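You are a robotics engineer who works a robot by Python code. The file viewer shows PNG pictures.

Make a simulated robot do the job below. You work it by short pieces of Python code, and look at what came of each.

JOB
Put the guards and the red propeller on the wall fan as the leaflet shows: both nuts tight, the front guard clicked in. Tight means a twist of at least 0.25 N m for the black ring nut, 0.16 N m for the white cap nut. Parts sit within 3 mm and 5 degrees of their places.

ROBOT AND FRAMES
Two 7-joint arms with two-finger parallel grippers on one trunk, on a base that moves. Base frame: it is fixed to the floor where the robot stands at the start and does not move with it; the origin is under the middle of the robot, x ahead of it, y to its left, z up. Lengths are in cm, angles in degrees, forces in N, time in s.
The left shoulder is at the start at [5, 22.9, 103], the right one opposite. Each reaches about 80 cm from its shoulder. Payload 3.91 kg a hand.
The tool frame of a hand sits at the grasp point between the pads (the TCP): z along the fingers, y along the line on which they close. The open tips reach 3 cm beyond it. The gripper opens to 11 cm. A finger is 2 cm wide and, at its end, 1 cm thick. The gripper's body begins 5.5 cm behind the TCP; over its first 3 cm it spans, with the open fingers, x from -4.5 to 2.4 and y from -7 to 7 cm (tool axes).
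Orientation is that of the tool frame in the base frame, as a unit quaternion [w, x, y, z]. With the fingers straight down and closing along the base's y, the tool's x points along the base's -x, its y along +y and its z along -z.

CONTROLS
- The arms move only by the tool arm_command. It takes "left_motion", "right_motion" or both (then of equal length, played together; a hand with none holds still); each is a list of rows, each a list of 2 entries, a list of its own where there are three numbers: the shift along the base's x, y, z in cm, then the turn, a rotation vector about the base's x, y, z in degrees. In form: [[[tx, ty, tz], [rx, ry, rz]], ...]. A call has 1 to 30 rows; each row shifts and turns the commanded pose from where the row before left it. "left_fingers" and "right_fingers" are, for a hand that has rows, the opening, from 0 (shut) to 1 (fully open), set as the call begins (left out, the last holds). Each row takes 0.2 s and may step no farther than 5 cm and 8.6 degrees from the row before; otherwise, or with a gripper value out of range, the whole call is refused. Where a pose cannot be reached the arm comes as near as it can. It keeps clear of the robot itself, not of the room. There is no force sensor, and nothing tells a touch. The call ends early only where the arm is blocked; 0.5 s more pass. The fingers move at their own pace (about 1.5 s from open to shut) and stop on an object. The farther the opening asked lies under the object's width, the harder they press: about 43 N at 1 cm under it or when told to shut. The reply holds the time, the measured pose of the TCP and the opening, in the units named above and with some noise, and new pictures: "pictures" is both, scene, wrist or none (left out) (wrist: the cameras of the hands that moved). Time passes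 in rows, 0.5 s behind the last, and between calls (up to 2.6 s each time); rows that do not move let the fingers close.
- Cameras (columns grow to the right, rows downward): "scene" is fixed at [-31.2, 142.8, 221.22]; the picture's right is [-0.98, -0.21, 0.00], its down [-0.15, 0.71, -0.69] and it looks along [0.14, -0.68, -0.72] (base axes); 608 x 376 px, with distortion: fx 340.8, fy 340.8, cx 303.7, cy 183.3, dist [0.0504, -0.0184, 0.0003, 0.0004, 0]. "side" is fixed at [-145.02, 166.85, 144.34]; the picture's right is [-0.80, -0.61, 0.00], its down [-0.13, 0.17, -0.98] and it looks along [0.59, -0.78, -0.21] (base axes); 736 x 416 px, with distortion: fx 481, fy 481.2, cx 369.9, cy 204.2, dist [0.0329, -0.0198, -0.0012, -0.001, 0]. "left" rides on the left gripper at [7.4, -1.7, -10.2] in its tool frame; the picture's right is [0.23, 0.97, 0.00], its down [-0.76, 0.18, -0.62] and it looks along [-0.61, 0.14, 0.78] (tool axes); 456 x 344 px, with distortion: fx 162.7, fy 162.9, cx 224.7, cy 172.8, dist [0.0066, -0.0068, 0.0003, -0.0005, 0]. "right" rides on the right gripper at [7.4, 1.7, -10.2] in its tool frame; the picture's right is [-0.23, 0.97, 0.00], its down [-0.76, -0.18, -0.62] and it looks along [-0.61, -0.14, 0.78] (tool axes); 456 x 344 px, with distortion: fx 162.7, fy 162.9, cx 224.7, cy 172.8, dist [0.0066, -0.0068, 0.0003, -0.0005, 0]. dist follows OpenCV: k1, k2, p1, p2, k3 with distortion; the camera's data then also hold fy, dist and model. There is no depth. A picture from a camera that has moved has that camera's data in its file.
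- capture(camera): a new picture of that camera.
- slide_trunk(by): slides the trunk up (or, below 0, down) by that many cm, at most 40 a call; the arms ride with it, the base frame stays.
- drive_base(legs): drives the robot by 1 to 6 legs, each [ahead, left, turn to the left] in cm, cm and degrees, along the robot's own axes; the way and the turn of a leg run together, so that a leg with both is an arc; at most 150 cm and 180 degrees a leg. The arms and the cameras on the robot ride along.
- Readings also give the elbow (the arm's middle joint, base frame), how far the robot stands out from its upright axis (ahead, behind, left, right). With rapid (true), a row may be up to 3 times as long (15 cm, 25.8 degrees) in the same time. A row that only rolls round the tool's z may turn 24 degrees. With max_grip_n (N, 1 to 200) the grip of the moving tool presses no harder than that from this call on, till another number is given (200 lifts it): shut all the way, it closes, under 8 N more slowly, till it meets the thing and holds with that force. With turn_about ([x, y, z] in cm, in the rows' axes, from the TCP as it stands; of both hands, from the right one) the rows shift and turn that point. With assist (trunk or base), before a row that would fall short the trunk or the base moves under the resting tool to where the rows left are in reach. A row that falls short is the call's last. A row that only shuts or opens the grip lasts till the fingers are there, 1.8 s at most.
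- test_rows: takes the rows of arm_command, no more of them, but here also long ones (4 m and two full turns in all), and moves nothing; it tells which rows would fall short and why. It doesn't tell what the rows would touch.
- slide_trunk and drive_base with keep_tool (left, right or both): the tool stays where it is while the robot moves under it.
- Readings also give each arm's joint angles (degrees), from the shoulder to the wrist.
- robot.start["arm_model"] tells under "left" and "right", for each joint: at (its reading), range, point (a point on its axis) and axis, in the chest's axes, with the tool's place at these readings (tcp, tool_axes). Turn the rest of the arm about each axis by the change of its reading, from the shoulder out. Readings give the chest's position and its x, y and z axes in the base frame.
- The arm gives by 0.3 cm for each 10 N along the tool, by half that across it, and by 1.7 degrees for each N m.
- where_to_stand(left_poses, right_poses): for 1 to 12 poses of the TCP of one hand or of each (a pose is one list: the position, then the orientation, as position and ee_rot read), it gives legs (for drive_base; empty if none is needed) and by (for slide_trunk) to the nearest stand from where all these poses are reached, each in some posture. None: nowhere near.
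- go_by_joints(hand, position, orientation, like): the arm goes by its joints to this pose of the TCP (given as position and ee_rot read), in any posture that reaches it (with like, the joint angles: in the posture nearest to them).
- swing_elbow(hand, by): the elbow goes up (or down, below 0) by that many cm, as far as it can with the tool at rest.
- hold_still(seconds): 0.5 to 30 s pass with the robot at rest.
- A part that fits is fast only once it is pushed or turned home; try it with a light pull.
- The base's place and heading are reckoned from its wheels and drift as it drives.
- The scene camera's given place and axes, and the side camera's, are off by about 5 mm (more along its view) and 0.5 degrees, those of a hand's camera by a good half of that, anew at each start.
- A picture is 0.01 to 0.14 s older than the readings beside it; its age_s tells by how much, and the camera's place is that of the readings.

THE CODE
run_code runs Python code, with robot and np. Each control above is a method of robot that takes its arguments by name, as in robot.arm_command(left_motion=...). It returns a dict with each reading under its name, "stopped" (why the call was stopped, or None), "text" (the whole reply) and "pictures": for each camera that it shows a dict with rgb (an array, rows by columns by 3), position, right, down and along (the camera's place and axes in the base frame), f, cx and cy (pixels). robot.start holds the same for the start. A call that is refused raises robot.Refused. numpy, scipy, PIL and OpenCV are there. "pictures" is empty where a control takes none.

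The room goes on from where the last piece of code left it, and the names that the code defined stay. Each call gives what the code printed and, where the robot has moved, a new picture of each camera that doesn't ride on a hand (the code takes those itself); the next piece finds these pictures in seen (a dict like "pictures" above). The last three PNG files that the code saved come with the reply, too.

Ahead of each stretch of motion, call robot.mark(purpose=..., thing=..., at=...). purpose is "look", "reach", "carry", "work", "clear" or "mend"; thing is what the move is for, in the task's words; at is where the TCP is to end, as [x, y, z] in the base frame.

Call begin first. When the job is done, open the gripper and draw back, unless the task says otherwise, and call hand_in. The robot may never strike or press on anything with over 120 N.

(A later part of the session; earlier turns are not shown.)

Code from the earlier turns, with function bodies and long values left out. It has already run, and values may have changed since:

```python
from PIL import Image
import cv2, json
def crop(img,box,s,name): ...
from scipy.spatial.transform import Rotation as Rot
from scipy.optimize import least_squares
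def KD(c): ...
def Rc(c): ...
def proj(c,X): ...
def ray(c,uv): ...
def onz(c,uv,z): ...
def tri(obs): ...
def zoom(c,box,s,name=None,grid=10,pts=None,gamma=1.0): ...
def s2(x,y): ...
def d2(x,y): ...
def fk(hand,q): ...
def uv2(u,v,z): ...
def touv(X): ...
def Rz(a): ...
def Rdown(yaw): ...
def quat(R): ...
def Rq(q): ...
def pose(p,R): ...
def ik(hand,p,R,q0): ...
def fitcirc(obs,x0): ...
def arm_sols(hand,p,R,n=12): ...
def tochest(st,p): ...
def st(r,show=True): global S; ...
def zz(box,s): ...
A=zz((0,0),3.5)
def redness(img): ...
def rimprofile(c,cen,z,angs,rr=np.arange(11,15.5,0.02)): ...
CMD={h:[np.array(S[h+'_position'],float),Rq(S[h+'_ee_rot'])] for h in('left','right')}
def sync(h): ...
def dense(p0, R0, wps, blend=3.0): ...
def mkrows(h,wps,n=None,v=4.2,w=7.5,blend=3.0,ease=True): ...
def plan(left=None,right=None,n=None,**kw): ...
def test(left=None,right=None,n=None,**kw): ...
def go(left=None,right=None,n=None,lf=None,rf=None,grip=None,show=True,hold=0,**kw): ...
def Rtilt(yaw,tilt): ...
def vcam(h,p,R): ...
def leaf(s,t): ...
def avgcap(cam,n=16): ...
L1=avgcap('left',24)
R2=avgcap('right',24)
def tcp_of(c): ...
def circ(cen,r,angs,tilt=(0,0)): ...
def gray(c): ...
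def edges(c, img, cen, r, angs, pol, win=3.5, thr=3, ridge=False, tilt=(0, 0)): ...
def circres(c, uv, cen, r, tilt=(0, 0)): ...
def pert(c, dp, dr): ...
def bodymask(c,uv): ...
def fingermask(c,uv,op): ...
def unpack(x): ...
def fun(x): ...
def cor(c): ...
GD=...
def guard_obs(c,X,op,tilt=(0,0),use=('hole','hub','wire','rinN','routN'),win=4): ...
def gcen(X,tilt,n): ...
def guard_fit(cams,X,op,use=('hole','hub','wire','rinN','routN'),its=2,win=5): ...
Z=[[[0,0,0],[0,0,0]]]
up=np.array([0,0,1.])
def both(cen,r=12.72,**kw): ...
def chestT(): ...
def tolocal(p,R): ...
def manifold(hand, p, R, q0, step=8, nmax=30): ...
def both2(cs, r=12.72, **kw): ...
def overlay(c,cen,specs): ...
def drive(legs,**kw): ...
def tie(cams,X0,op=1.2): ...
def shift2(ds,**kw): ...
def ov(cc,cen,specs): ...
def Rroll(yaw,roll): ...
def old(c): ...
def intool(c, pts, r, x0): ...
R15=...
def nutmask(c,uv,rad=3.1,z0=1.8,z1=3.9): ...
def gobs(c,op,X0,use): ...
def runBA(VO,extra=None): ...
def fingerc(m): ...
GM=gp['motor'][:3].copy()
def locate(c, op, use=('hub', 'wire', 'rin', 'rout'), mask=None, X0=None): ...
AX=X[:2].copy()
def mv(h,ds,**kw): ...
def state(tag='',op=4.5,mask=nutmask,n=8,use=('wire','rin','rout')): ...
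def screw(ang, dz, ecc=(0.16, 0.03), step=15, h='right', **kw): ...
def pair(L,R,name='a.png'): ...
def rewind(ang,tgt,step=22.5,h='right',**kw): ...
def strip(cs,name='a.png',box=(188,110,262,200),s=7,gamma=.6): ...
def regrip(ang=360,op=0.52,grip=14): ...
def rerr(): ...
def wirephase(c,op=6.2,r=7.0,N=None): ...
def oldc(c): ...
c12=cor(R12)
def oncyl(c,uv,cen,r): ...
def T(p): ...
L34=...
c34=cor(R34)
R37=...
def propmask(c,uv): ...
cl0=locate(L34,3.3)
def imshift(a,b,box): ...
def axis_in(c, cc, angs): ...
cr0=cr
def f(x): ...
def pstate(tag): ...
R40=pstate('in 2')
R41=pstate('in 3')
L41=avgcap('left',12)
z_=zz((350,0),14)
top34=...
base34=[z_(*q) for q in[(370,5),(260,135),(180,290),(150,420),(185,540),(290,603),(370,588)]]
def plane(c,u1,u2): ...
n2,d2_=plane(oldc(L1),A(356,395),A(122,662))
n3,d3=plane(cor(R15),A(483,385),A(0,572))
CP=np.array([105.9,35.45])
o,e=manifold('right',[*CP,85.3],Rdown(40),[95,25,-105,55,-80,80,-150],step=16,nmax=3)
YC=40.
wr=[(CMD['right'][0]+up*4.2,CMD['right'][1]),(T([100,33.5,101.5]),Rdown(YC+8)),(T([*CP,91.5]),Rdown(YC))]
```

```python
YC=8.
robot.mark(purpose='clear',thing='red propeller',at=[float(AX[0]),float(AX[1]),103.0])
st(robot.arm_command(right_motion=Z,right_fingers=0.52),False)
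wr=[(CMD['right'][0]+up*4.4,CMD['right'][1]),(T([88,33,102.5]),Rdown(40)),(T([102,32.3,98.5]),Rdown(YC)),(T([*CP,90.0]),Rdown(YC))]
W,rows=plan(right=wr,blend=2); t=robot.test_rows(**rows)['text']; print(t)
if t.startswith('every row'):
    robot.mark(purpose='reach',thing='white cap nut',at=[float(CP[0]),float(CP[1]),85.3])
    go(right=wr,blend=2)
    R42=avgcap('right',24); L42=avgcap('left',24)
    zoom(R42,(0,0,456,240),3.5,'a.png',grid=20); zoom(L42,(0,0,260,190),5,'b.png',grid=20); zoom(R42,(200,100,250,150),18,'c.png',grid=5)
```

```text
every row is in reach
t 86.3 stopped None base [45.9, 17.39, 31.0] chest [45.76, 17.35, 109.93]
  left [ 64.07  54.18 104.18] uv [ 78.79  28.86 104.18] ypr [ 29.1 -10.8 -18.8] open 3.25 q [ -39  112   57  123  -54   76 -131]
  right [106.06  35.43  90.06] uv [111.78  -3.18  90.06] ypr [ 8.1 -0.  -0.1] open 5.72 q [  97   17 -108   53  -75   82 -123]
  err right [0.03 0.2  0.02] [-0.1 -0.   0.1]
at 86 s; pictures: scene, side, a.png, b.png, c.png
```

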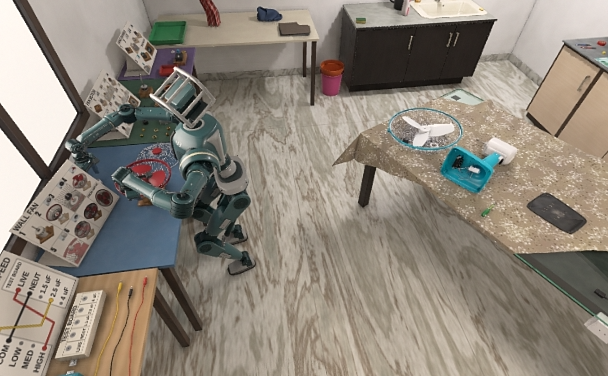

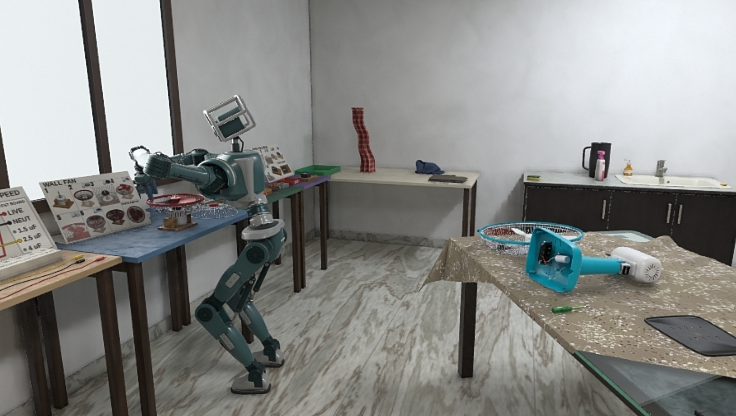

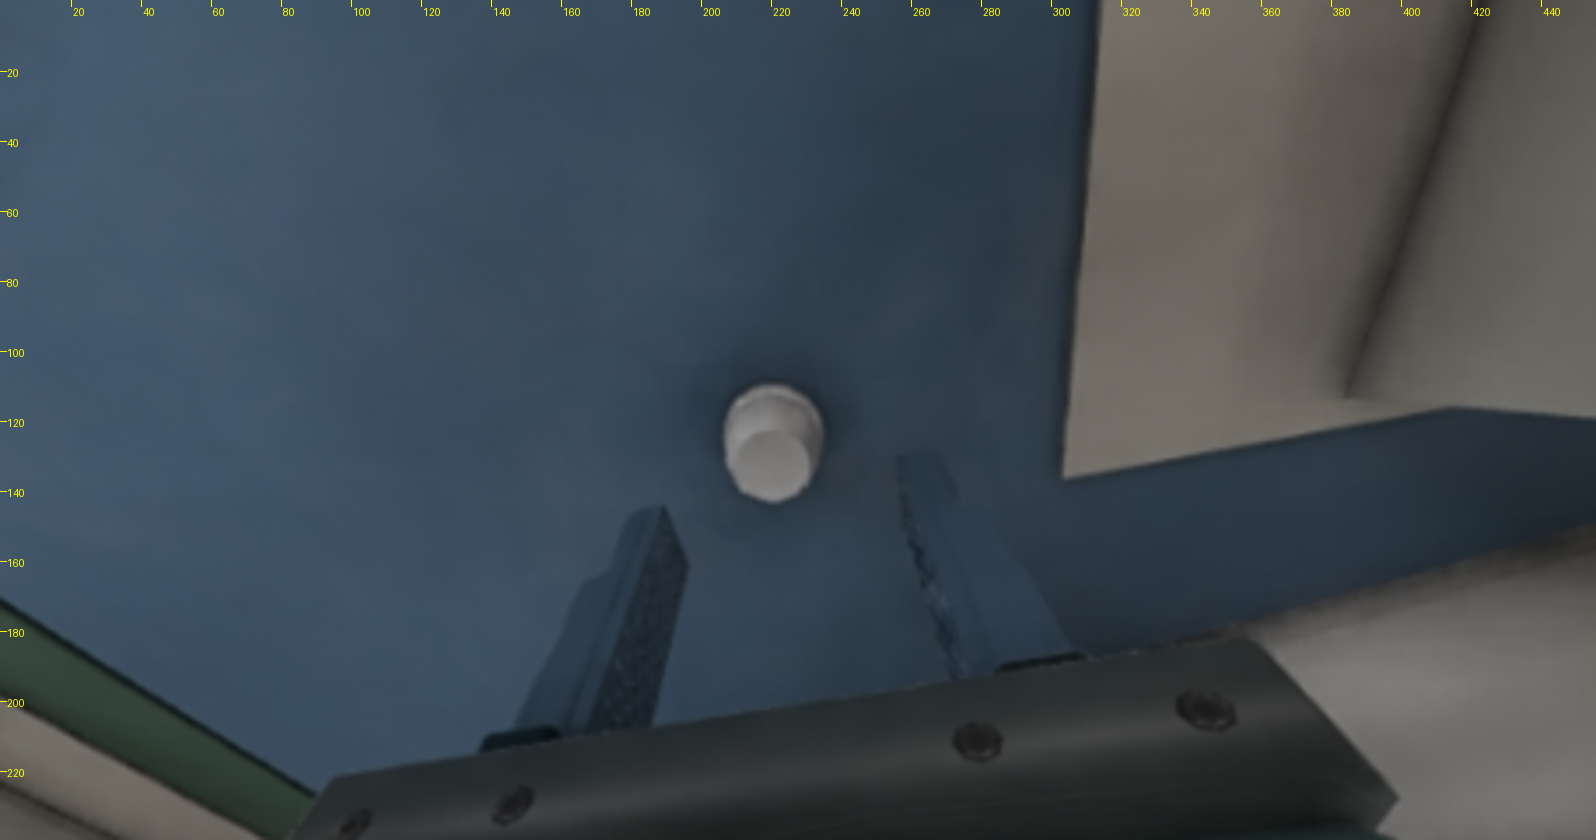

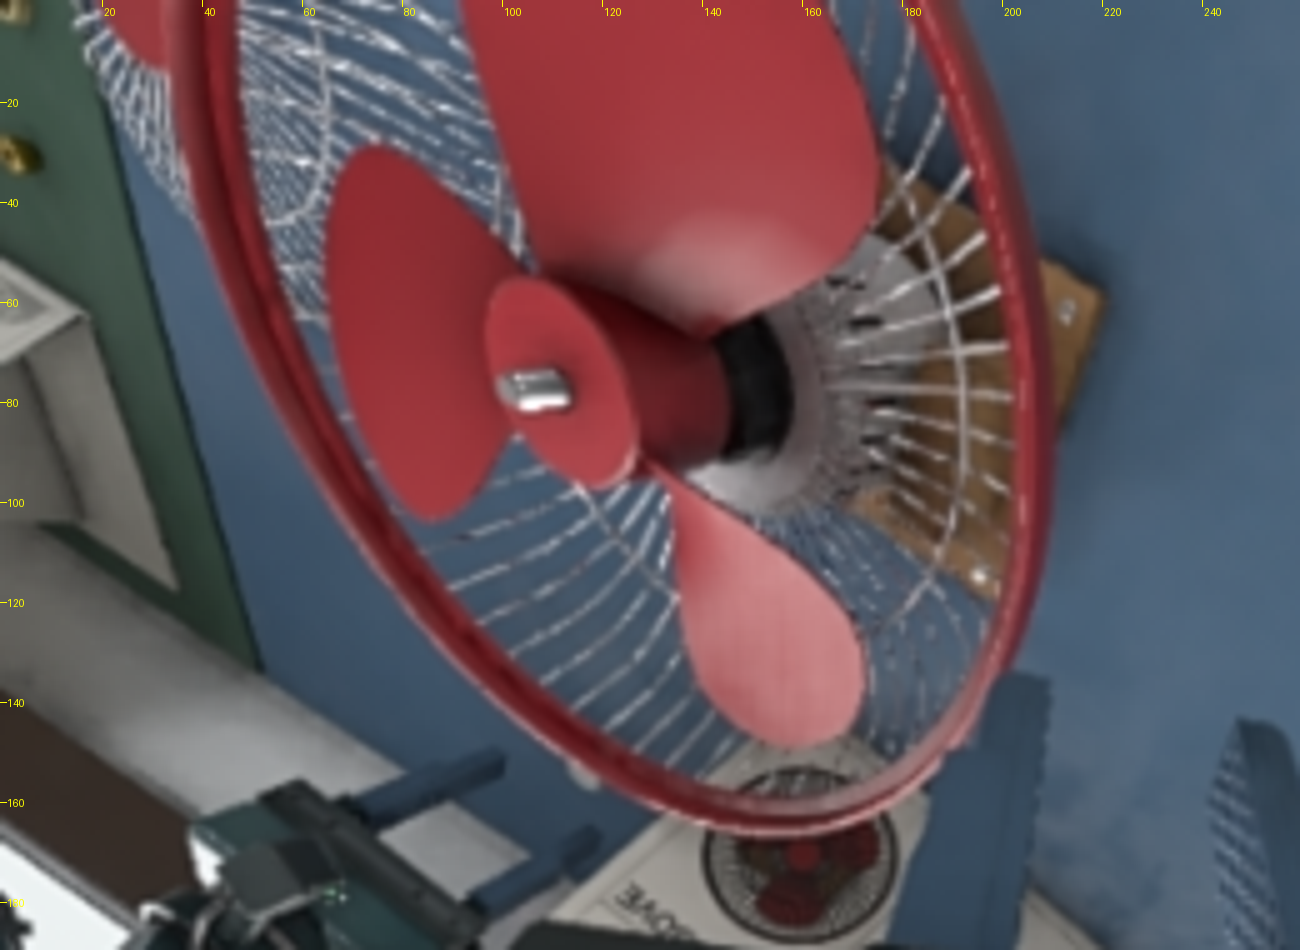

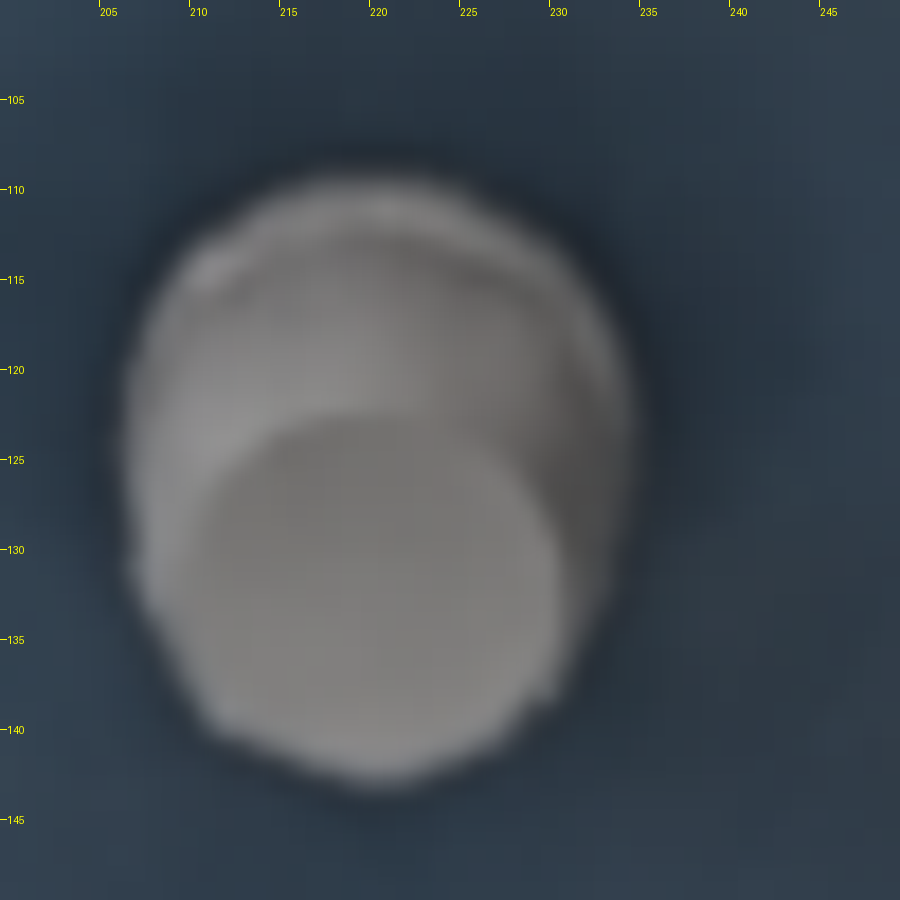

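```python
u_=zz((200,100),18); c42=cor(R42)
top42=[u_(*q) for q in[(180,580),(215,485),(280,430),(370,410),(460,432),(530,495),(562,600),(520,715),(450,775),(380,788),(290,765)]]
base42=[u_(*q) for q in[(120,420),(150,305),(210,232),(290,182),(375,168),(470,190),(560,250),(620,335),(638,430)]]
def f(x): return np.r_[circres(c42,np.array(top42),x[:3],x[3]),circres(c34,np.array(top34),x[:3],x[3])*.5,circres(c42,np.array(base42),[x[0],x[1],x[4]],x[5]),circres(c34,np.array(base34),[x[0],x[1],x[4]],x[5])*.5]
s=least_squares(f,[*CP,83.8,1.17,81.8,1.7]); x=s.x; print(x.round(2),np.std(s.fun)); CAP=x.copy()
p,R=tcp_of(R42); print(p.round(2),'in tool',(R.T@(x[:3]-p)).round(2))
pm=(p+np.array(S['right_position']))/2
tg=np.array([x[0],x[1],x[4]+0.55+3.0]); d=tg-p; print('d',d.round(2))
go(right=[(CMD['right'][0]+d*[1,1,.5],Rdown(YC)),(CMD['right'][0]+d,Rdown(YC))],v=1.8,blend=.6,rf=0.42)
R43=avgcap('right',16); zoom(R43,(185,115,265,185),12,'a.png',grid=5)
```

```text
[105.82  34.96  84.47   1.12  82.35   1.66] 0.3531754262179752
[106.03  35.36  90.09] in tool [ 0.25 -0.37  5.63]
d [-0.21 -0.4  -4.19]
t 87.4 stopped None base [45.9, 17.39, 31.0] chest [45.76, 17.36, 109.93]
  left [ 64.11  54.22 104.07] uv [ 78.84  28.89 104.07] ypr [ 29.1 -10.8 -18.8] open 3.25 q [ -39  112   57  123  -54   76 -131]
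  right [105.57  35.26  85.95] uv [111.26  -3.17  85.95] ypr [ 8.3 -0.  -0.1] open 4.64 q [  93   18 -109   54  -77   78 -123]
  err right [-0.25  0.43  0.1 ] [-0.1 -0.   0.3]
at 87 s; pictures: scene, side, a.png
```

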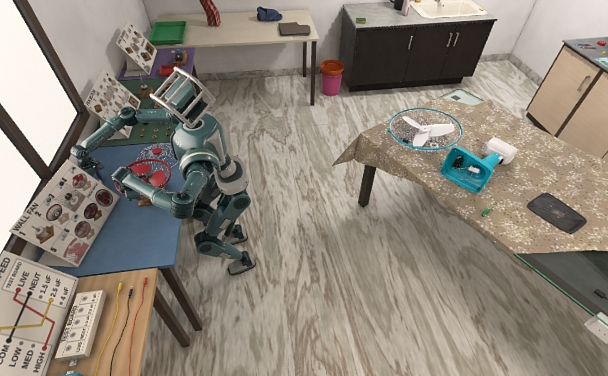

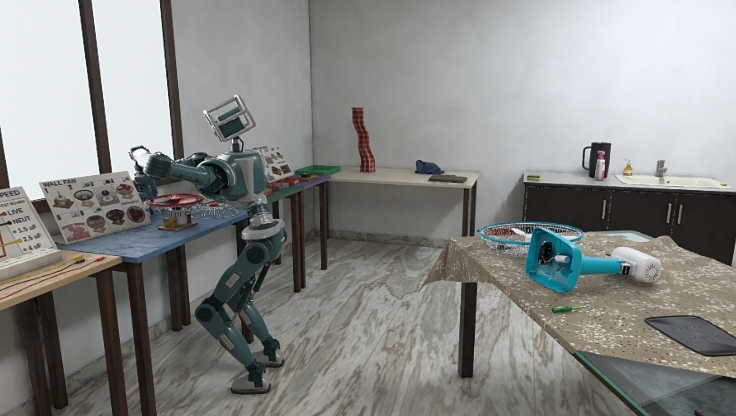

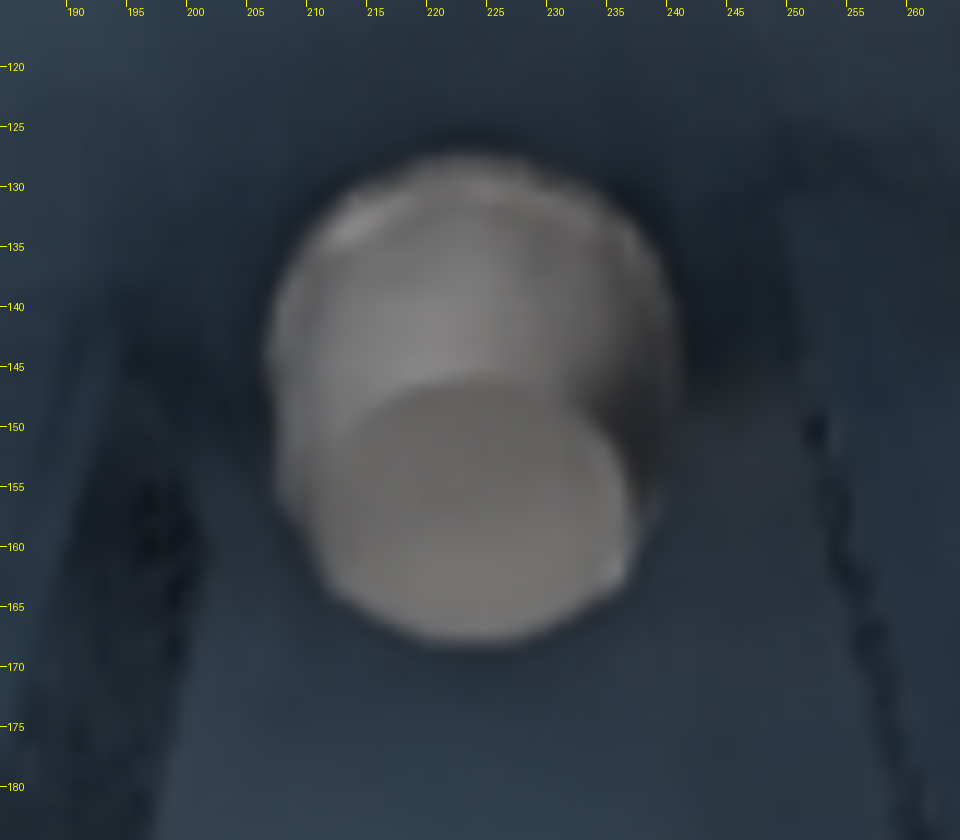

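```python
v_=zz((185,115),12); c43=cor(R43)
top43=[v_(*q) for q in[(312,520),(335,440),(400,388),(470,371),(550,388),(610,440),(632,520),(590,605),(530,640),(475,650),(400,632)]]
base43=[v_(*q) for q in[(263,360),(280,275),(335,208),(400,167),(470,151),(550,170),(625,215),(672,285),(686,350)]]
x_=zz((56,116),20); c37=cr0
top37=[x_(*q) for q in[(115,300),(135,375),(200,430),(290,463),(360,450),(372,400),(330,330),(250,275)]]
def mk(vs):
    def f(x):
        r=[]
        for c,t,b,w in vs:
            r.append(circres(c,np.array(t),x[:3],x[3])*w)
            if b: r.append(circres(c,np.array(b),[x[0],x[1],x[4]],x[5])*w)
        return np.concatenate(r)
    s=least_squares(f,[*CP,83.8,1.17,81.8,1.7]); return s.x.round(2),np.std(s.fun).round(2)
print(mk([(c42,top42,base42,1),(c43,top43,base43,1)]))
print(mk([(c42,top42,base42,1),(c43,top43,base43,1),(c37,top37,None,1)]))
print(mk([(c42,top42,base42,1),(c43,top43,base43,1),(c37,top37,None,1),(c34,top34,base34,.5)]))
p,R=tcp_of(R43); print(p.round(2))
for zb in(81.7,82.0,82.3):
    P=(onz(c43,base43,zb)-p)@R; A_=np.c_[2*P[:,:2],np.ones(len(P))]; so=np.linalg.lstsq(A_,(P[:,:2]**2).sum(1),rcond=None)[0]; print('base',zb,so[:2].round(2),np.sqrt(so[2]+so[:2]@so[:2]).round(2))
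for zb in(83.9,84.2,84.5):
    P=(onz(c43,top43,zb)-p)@R; A_=np.c_[2*P[:,:2],np.ones(len(P))]; so=np.linalg.lstsq(A_,(P[:,:2]**2).sum(1),rcond=None)[0]; print('top',zb,so[:2].round(2),np.sqrt(so[2]+so[:2]@so[:2]).round(2))
```

```text
(array([105.96,  35.01,  84.18,   1.14,  81.82,   1.67]), np.float64(0.53))
(array([105.84,  35.03,  84.39,   1.13,  82.04,   1.64]), np.float64(0.51))
(array([105.83,  35.03,  84.39,   1.13,  82.16,   1.65]), np.float64(0.5))
[105.75  35.07  85.78]
base 81.7 [-0.28 -0.06] 1.69
base 82.0 [-0.12 -0.02] 1.65
base 82.3 [0.04 0.02] 1.62
top 83.9 [-0.37 -0.07] 1.17
top 84.2 [-0.18 -0.02] 1.14
top 84.5 [0.01 0.03] 1.11
at 87 s; pictures: none, as the robot has not moved
```

```python
mv('right',[[0.12,0.0,-0.35]],v=0.5,show=False)
st(robot.arm_command(right_motion=Z*3,right_fingers=0,max_grip_n=20))
R44=avgcap('right',24); zoom(R44,(185,115,265,185),12,'a.png',grid=5,gamma=.8)
```

```text
t 89.9 stopped None base [45.9, 17.39, 31.0] chest [45.76, 17.35, 109.93]
  left [ 64.11  54.21 104.08] uv [ 78.84  28.88 104.08] ypr [ 29.1 -10.8 -18.8] open 3.25 q [ -39  112   57  123  -54   76 -131]
  right [105.91  34.91  85.5 ] uv [111.46  -3.61  85.5 ] ypr [ 8.3 -0.  -0.1] open 2.94 q [  93   18 -109   54  -77   77 -123]
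at 90 s; pictures: scene, side, a.png
```

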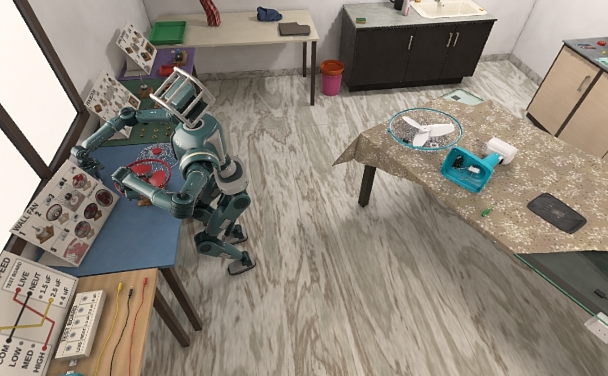

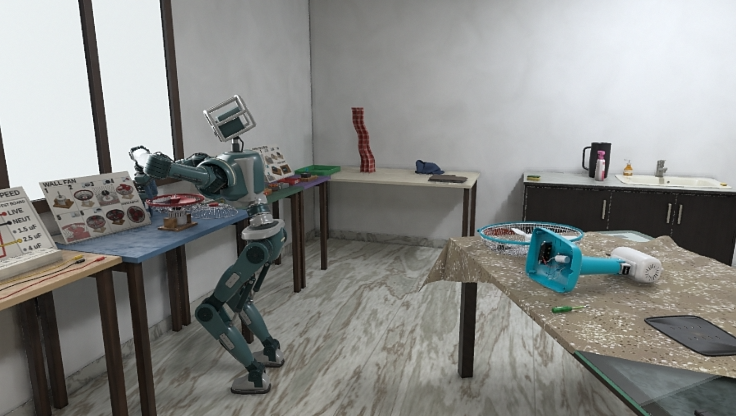

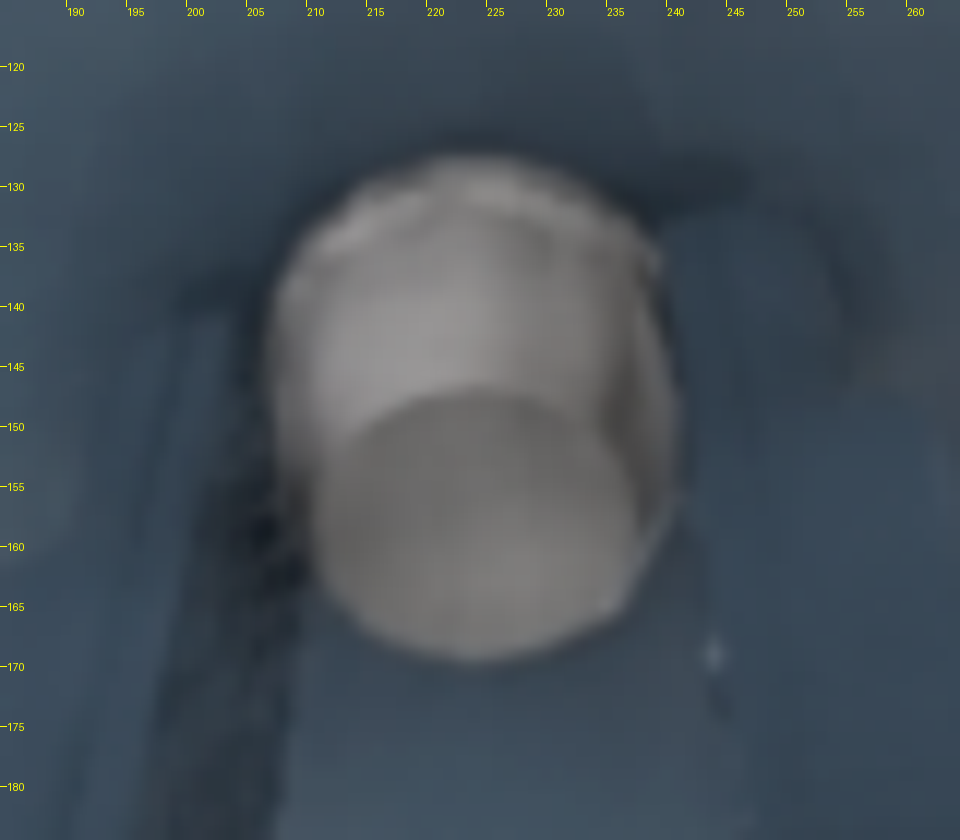

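```python
wr=[(CMD['right'][0]+up*4,Rdown(YC)),(T([101.5,32.3,99.5]),Rdown(YC)),(T([88,33.5,103.2]),Rdown(45)),(T([*AX,102.9]),Rdown(110))]
W,rows=plan(right=wr,blend=2); t=robot.test_rows(**rows)['text']; print(t)
if t.startswith('every row'):
    robot.mark(purpose='carry',thing='white cap nut',at=[float(AX[0]),float(AX[1]),101.0])
    go(right=wr,blend=2)
    R45=avgcap('right',24); L45=avgcap('left',24)
    zoom(R45,(0,0,456,240),3.5,'a.png',grid=20); zoom(L45,(45,45,145,110),13,'b.png',grid=5); zoom(R45,(185,95,265,185),12,'c.png',grid=5,gamma=.8)
```

```text
every row is in reach
t 94.2 stopped None base [45.9, 17.39, 31.0] chest [45.86, 17.5, 109.84]
  left [ 64.11  54.21 104.08] uv [ 78.84  28.88 104.08] ypr [ 29.1 -10.8 -18.8] open 3.25 q [ -39  112   57  123  -53   76 -131]
  right [ 73.08  37.51 102.89] uv [ 81.52  10.11 102.89] ypr [110.   0.  -0.] open 2.94 q [ 111   12  -88  105  -68   90 -165]
  err right [-0.2   0.39 -0.05] [0. 0. 0.]
at 94 s; pictures: scene, side, a.png, b.png, c.png
```

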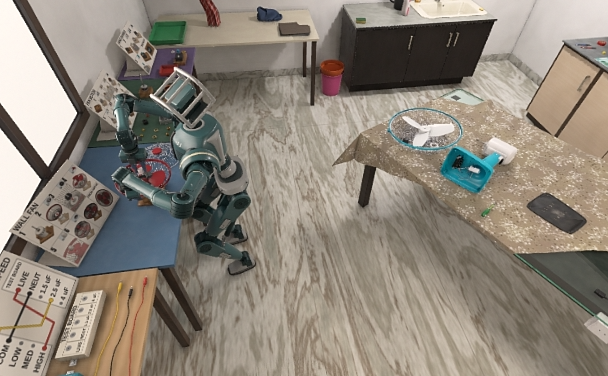

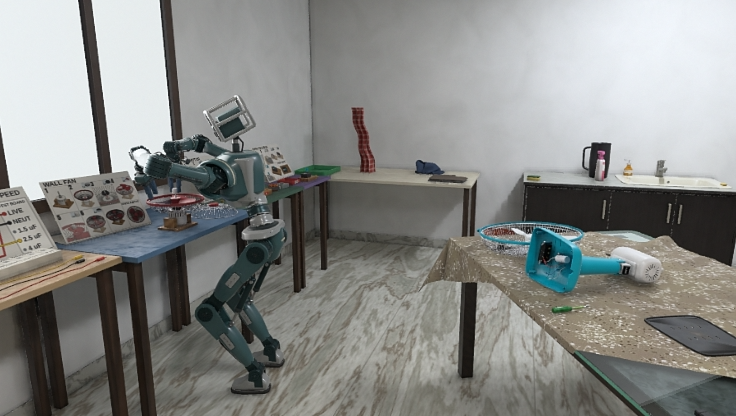

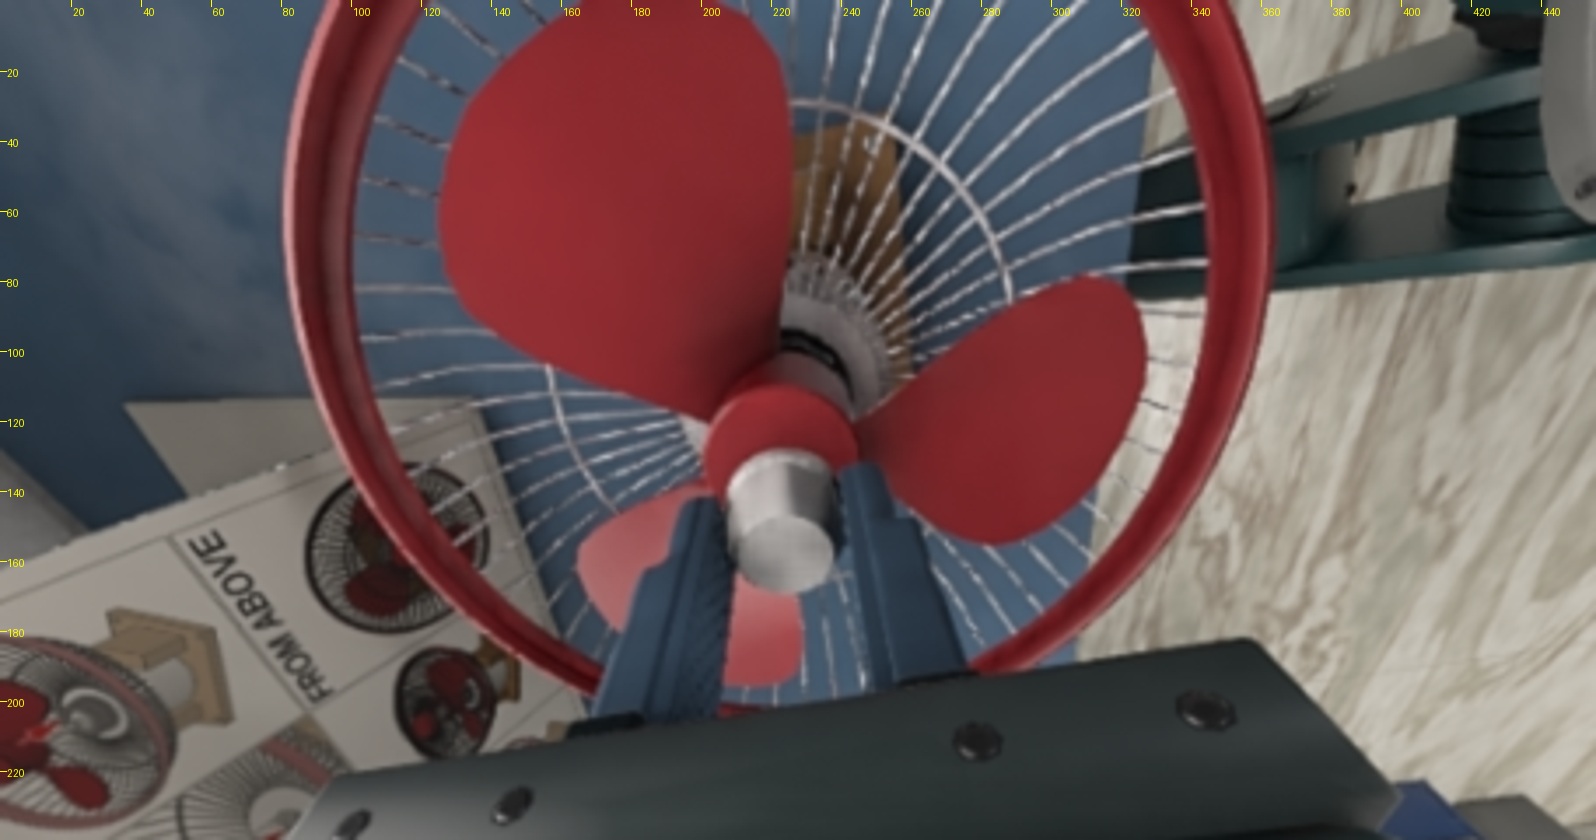

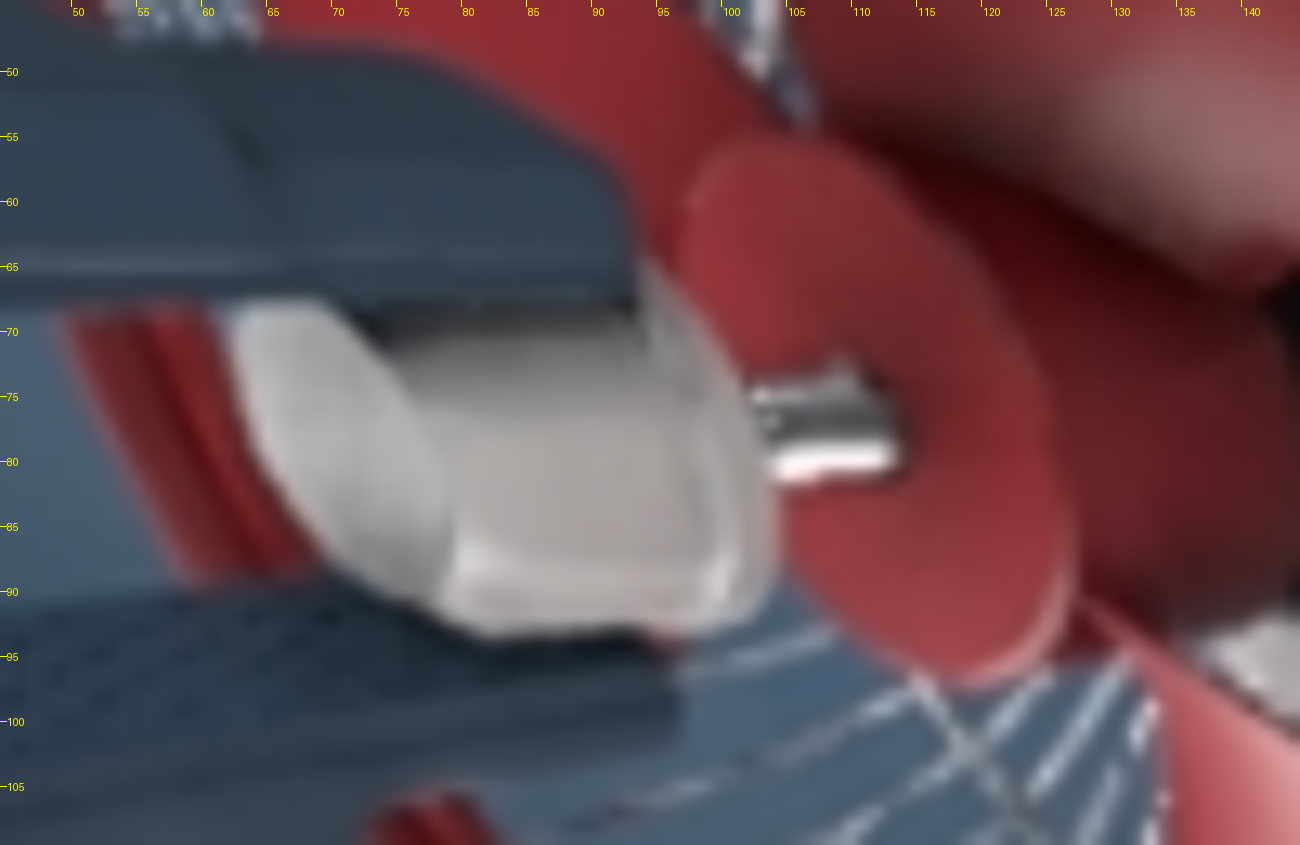

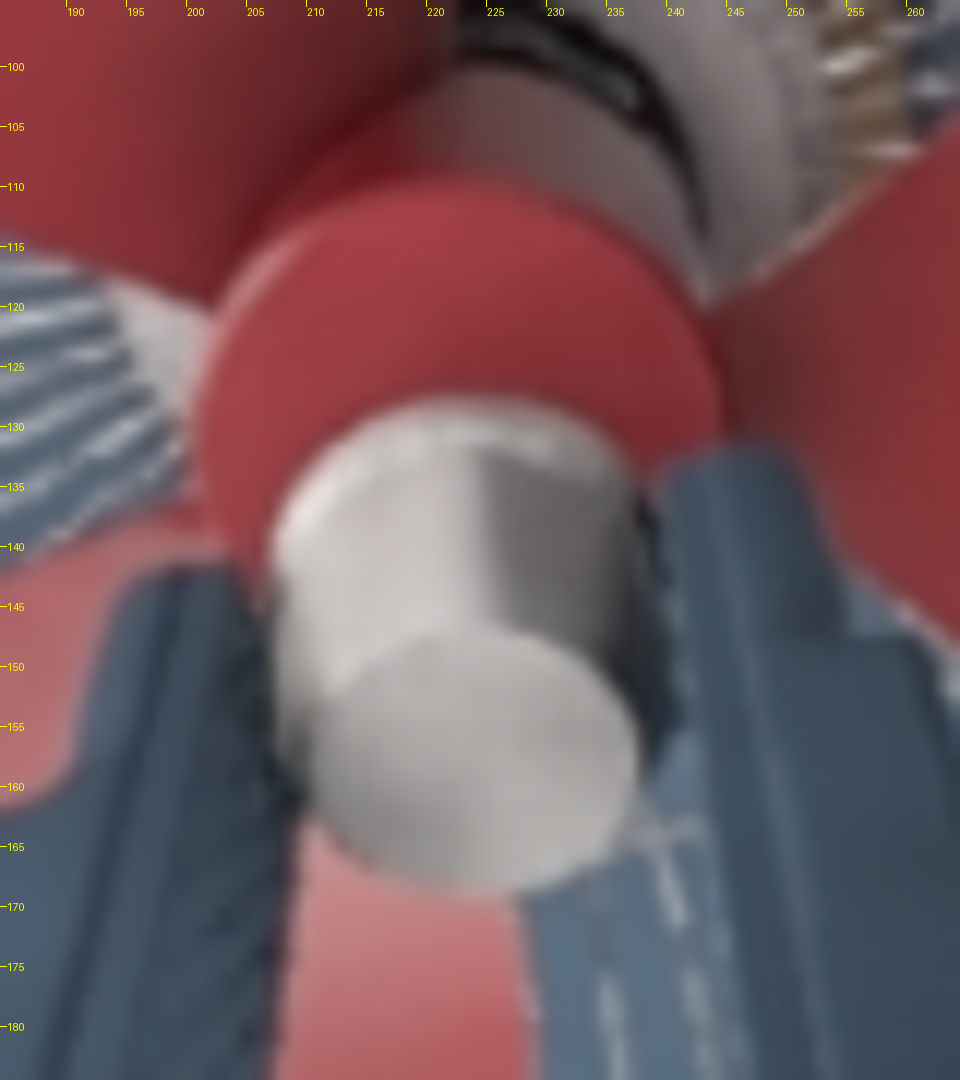

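```python
def blademask(c,uv):
    # drop points that lie on or near the red blades (inside the rim only)
    M=cv2.dilate((redness(c['rgb'])>0.25).astype(np.uint8),np.ones((7,7),np.uint8))
    return M[np.round(uv[:,1]).astype(int),np.round(uv[:,0]).astype(int)]==0
def locate2(c,op,X0=None):
    x=GM.copy()
    for it in range(2):
        o=guard_obs(c,x,op,(0,0),('wire','rin','rout'),4 if it==0 else 2)
        o=[(cc,n,uv[blademask(c,uv)] if n=='wire' and len(uv) else uv) for cc,n,uv in o]
        s=least_squares(lambda x:np.concatenate([circres(cc,uv,gcen(x,(0,0),n),GD[n][0]) for cc,n,uv in o]),x,loss='soft_l1',f_scale=.3); x=s.x
    cc=dict(cor(c)); cc['position']=cc['position']+GM-x; cc['shift']=GM-x; cc['res']=np.median(abs(s.fun)); return cc
cr=locate2(R45,3.0); print(cr['shift'].round(2),cr['res'])
sh,q=imshift(L34,L45,(178,20,225,125)); print(sh,q)
m_=zz((45,45),13); o_=zz((185,95),12)
hl=[np.array(m_(*q))-sh for q in[(680,235),(710,160),(780,132),(860,152),(960,230),(1030,360),(1076,520),(1068,620),(1020,675),(960,686),(880,660),(800,590)]]
hr=[o_(*q) for q in[(190,450),(205,345),(270,245),(350,195),(450,176),(560,197),(650,250),(705,330),(723,410)]]
s=least_squares(lambda x:np.r_[circres(cl0,np.array(hl),x[:3],x[3]),circres(cr,np.array(hr),x[:3],x[3])],[*AX,96.8,2.4]); print('hub top',s.x.round(2),np.std(s.fun)); HT=s.x
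ctl=[np.array(m_(*q))-sh for q in[(230,320),(238,400),(265,480),(320,555),(380,595),(440,590),(455,530),(425,430),(375,355),(330,308)]]
cbl=[np.array(m_(*q))-sh for q in[(645,255),(705,315),(750,400),(778,500),(778,570),(750,615),(700,632)]]
ctr=[o_(*q) for q in[(310,770),(330,700),(390,648),(470,630),(550,643),(615,695),(638,760),(610,850),(545,888),(480,898),(400,882),(335,835)]]
cbr=[o_(*q) for q in[(272,550),(310,470),(380,412),(465,391),(550,405),(620,455)]]
def f(x):
    top=x[:3]; t=x[5:7]; bot=top+x[4]*np.array([t[0],t[1],-1])
    return np.r_[circres(cl0,np.array(ctl),top,x[3],t),circres(cr,np.array(ctr),top,x[3],t),circres(cl0,np.array(cbl),bot,x[7],t),circres(cr,np.array(cbr),bot,x[7],t),t/0.02,(x[7]-1.66)/.03]
s=least_squares(f,[*AX,101.6,1.15,2.35,0,0,1.66]); x=s.x; print(x.round(2),np.degrees(x[5:7]).round(2),np.std(s.fun))
top=x[:3]; bot=top+x[4]*np.array([x[5],x[6],-1]); print('bot',bot.round(2),'AX',AX.round(2))
p,R=tcp_of(R45); p=p+cr['shift']; print('tcp',p.round(2),'minus cmd',(p-CMD['right'][0]).round(2),'cap in tool',(R.T@(top-p)).round(2),(R.T@(bot-p)).round(2))
d=ray(cl0,[np.array(m_(830,430))-sh])[0]; n=np.array([-d[1],d[0]]); n/=np.linalg.norm(n); print('shaft line, left view: normal',n.round(2),'shaft',round(n@(cl0['position'][:2]-AX),2),'hub',round(n@(HT[:2]-AX),2),'cap',round(n@(bot[:2]-AX),2))
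```

```text
[0.03 0.06 0.03] 0.2671396916405732
[ 0.08856981 -0.04410885] 0.8707935715694833
hub top [73.25 37.33 96.72  2.4 ] 0.3016824205207495
[ 73.07  37.3  101.67   1.12   2.42   0.    -0.     1.66] [ 0.11 -0.01] 0.3465713642522195
bot [73.08 37.3  99.25] AX [73.15 37.34]
tcp [ 73.1   37.26 102.85] minus cmd [-0.18  0.13 -0.09] cap in tool [-0.05  0.01  1.18] [-0.05 -0.    3.6 ]
shaft line, left view: normal [0.67 0.74] shaft 0.09 hub 0.06 cap -0.08
at 94 s; pictures: none, as the robot has not moved
```

```python
AX=np.array([73.23,37.36]); d=np.r_[AX-bot[:2],0]; print(d.round(2))
def cstate(tag,op=3.0,n=12):
    c=avgcap('right',n); cc=locate2(c,op); p,R=tcp_of(c); pp=p+cc['shift']
    e=Rot.from_matrix(R@CMD['right'][1].T).as_rotvec(degrees=True)
    print(tag,'true',pp.round(2),'minus cmd',(pp-CMD['right'][0]).round(2),'rot',e.round(2),rerr(),'open',S['right_opening'],'q7',S['right_joint angles'][6],'res',round(cc['res'],2)); return c,cc,pp
mv('right',[d+[0,0,-0.5],d+[0,0,-1.45]],v=0.4,blend=0.1,show=False)
R46,cr,p46=cstate('on tip'); L46=avgcap('left',16)
def pair2(L,R,name='a.png'): Image.fromarray(np.hstack([np.array(zoom(L,(60,45,150,110),10,gamma=.8)),np.array(zoom(R,(185,95,265,185),7.3,gamma=.8))[:650]])).save(name)
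pair2(L46,R46)
```

```text
[0.15 0.06 0.  ]
on tip true [ 73.29  37.34 101.48] minus cmd [-0.14  0.16 -0.01] rot [-0.14  0.23 -0.21] [-0.07 -0.09  0.04] open 2.94 q7 -164.9 res 0.25
at 95 s; pictures: scene, side, a.png
```

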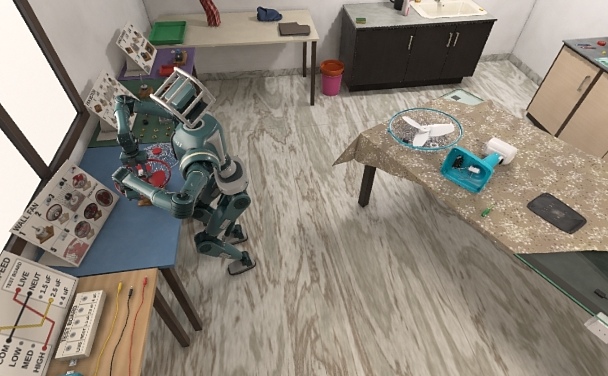

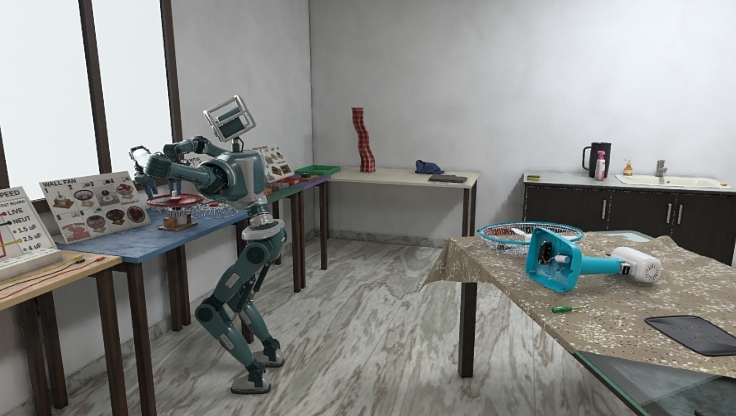

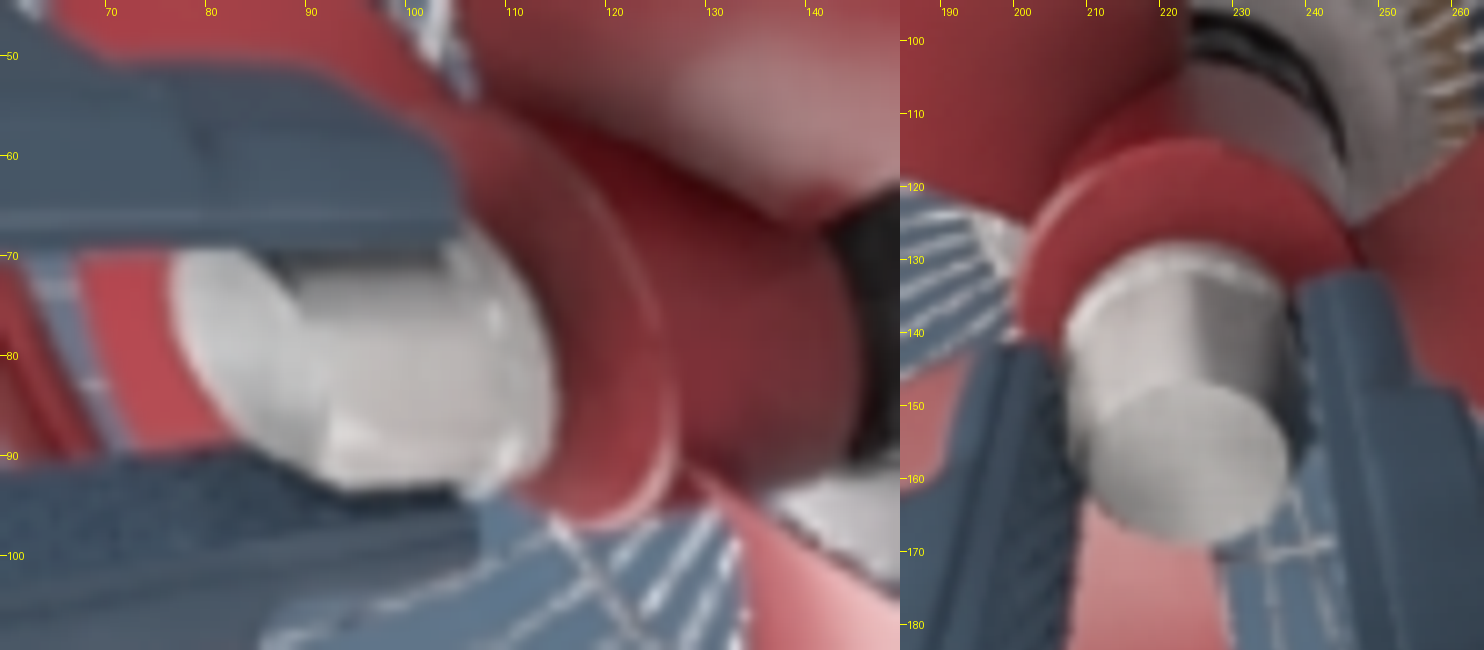

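```python
mv('right',[[-0.03,0,-0.55]],v=0.3,show=False)
R47,cr,p47=cstate('rest'); L47=avgcap('left',16); pair2(L47,R47); print(imshift(R45,R47,(212,148,236,166)))
```

```text
rest true [ 73.21  37.29 101.05] minus cmd [-0.19  0.11  0.11] rot [-0.11  0.15 -0.05] [-0.07 -0.09  0.04] open 2.93 q7 -164.8 res 0.24
(array([-0.18420194, -0.922287  ], dtype=float32), 0.9478519045994507)
at 96 s; pictures: scene, side, a.png
```

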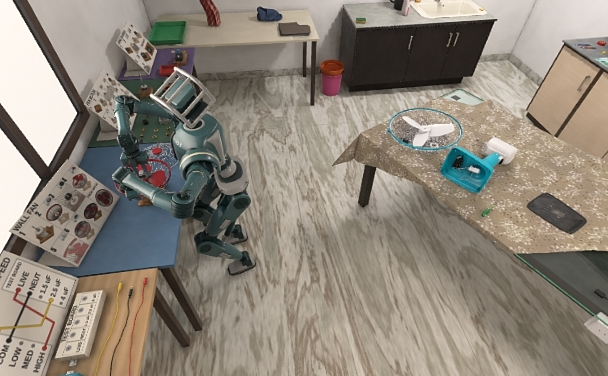

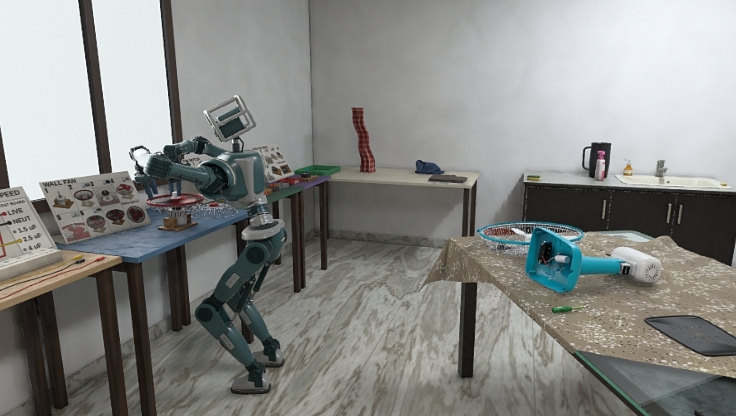

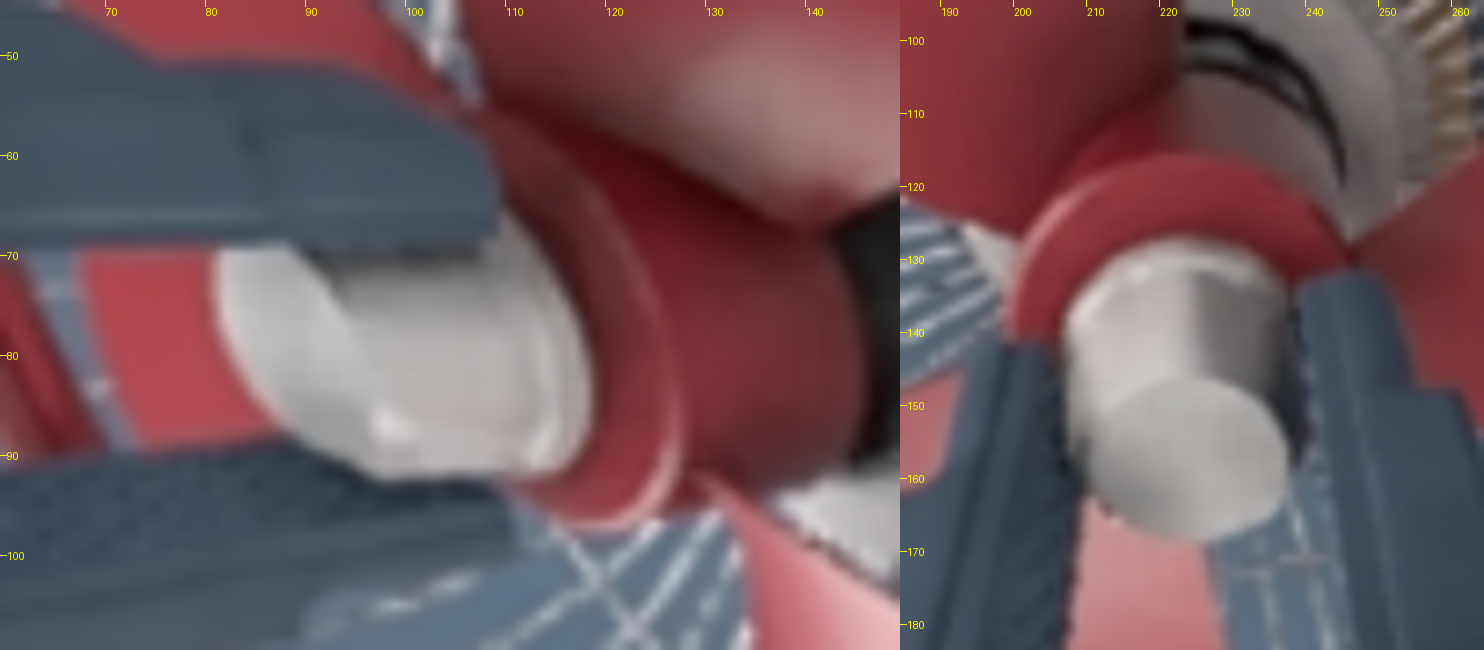

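```python
robot.mark(purpose='work',thing='white cap nut',at=[float(AX[0]),float(AX[1]),100.4])
r=screw(120,-0.14,ecc=(0,0),step=15)
R48,cr,p48=cstate('120'); L48=avgcap('left',16); pair2(L48,R48)
strip([L47,L48],'b.png',box=(30,0,215,170),s=4,gamma=1)
```

```text
120 true [ 73.24  37.4  100.97] minus cmd [-0.16  0.22  0.17] rot [0.1  0.13 0.26] [-0.09  0.24  0.36] open 2.93 q7 -51.5 res 0.39
at 98 s; pictures: scene, side, a.png, b.png
```

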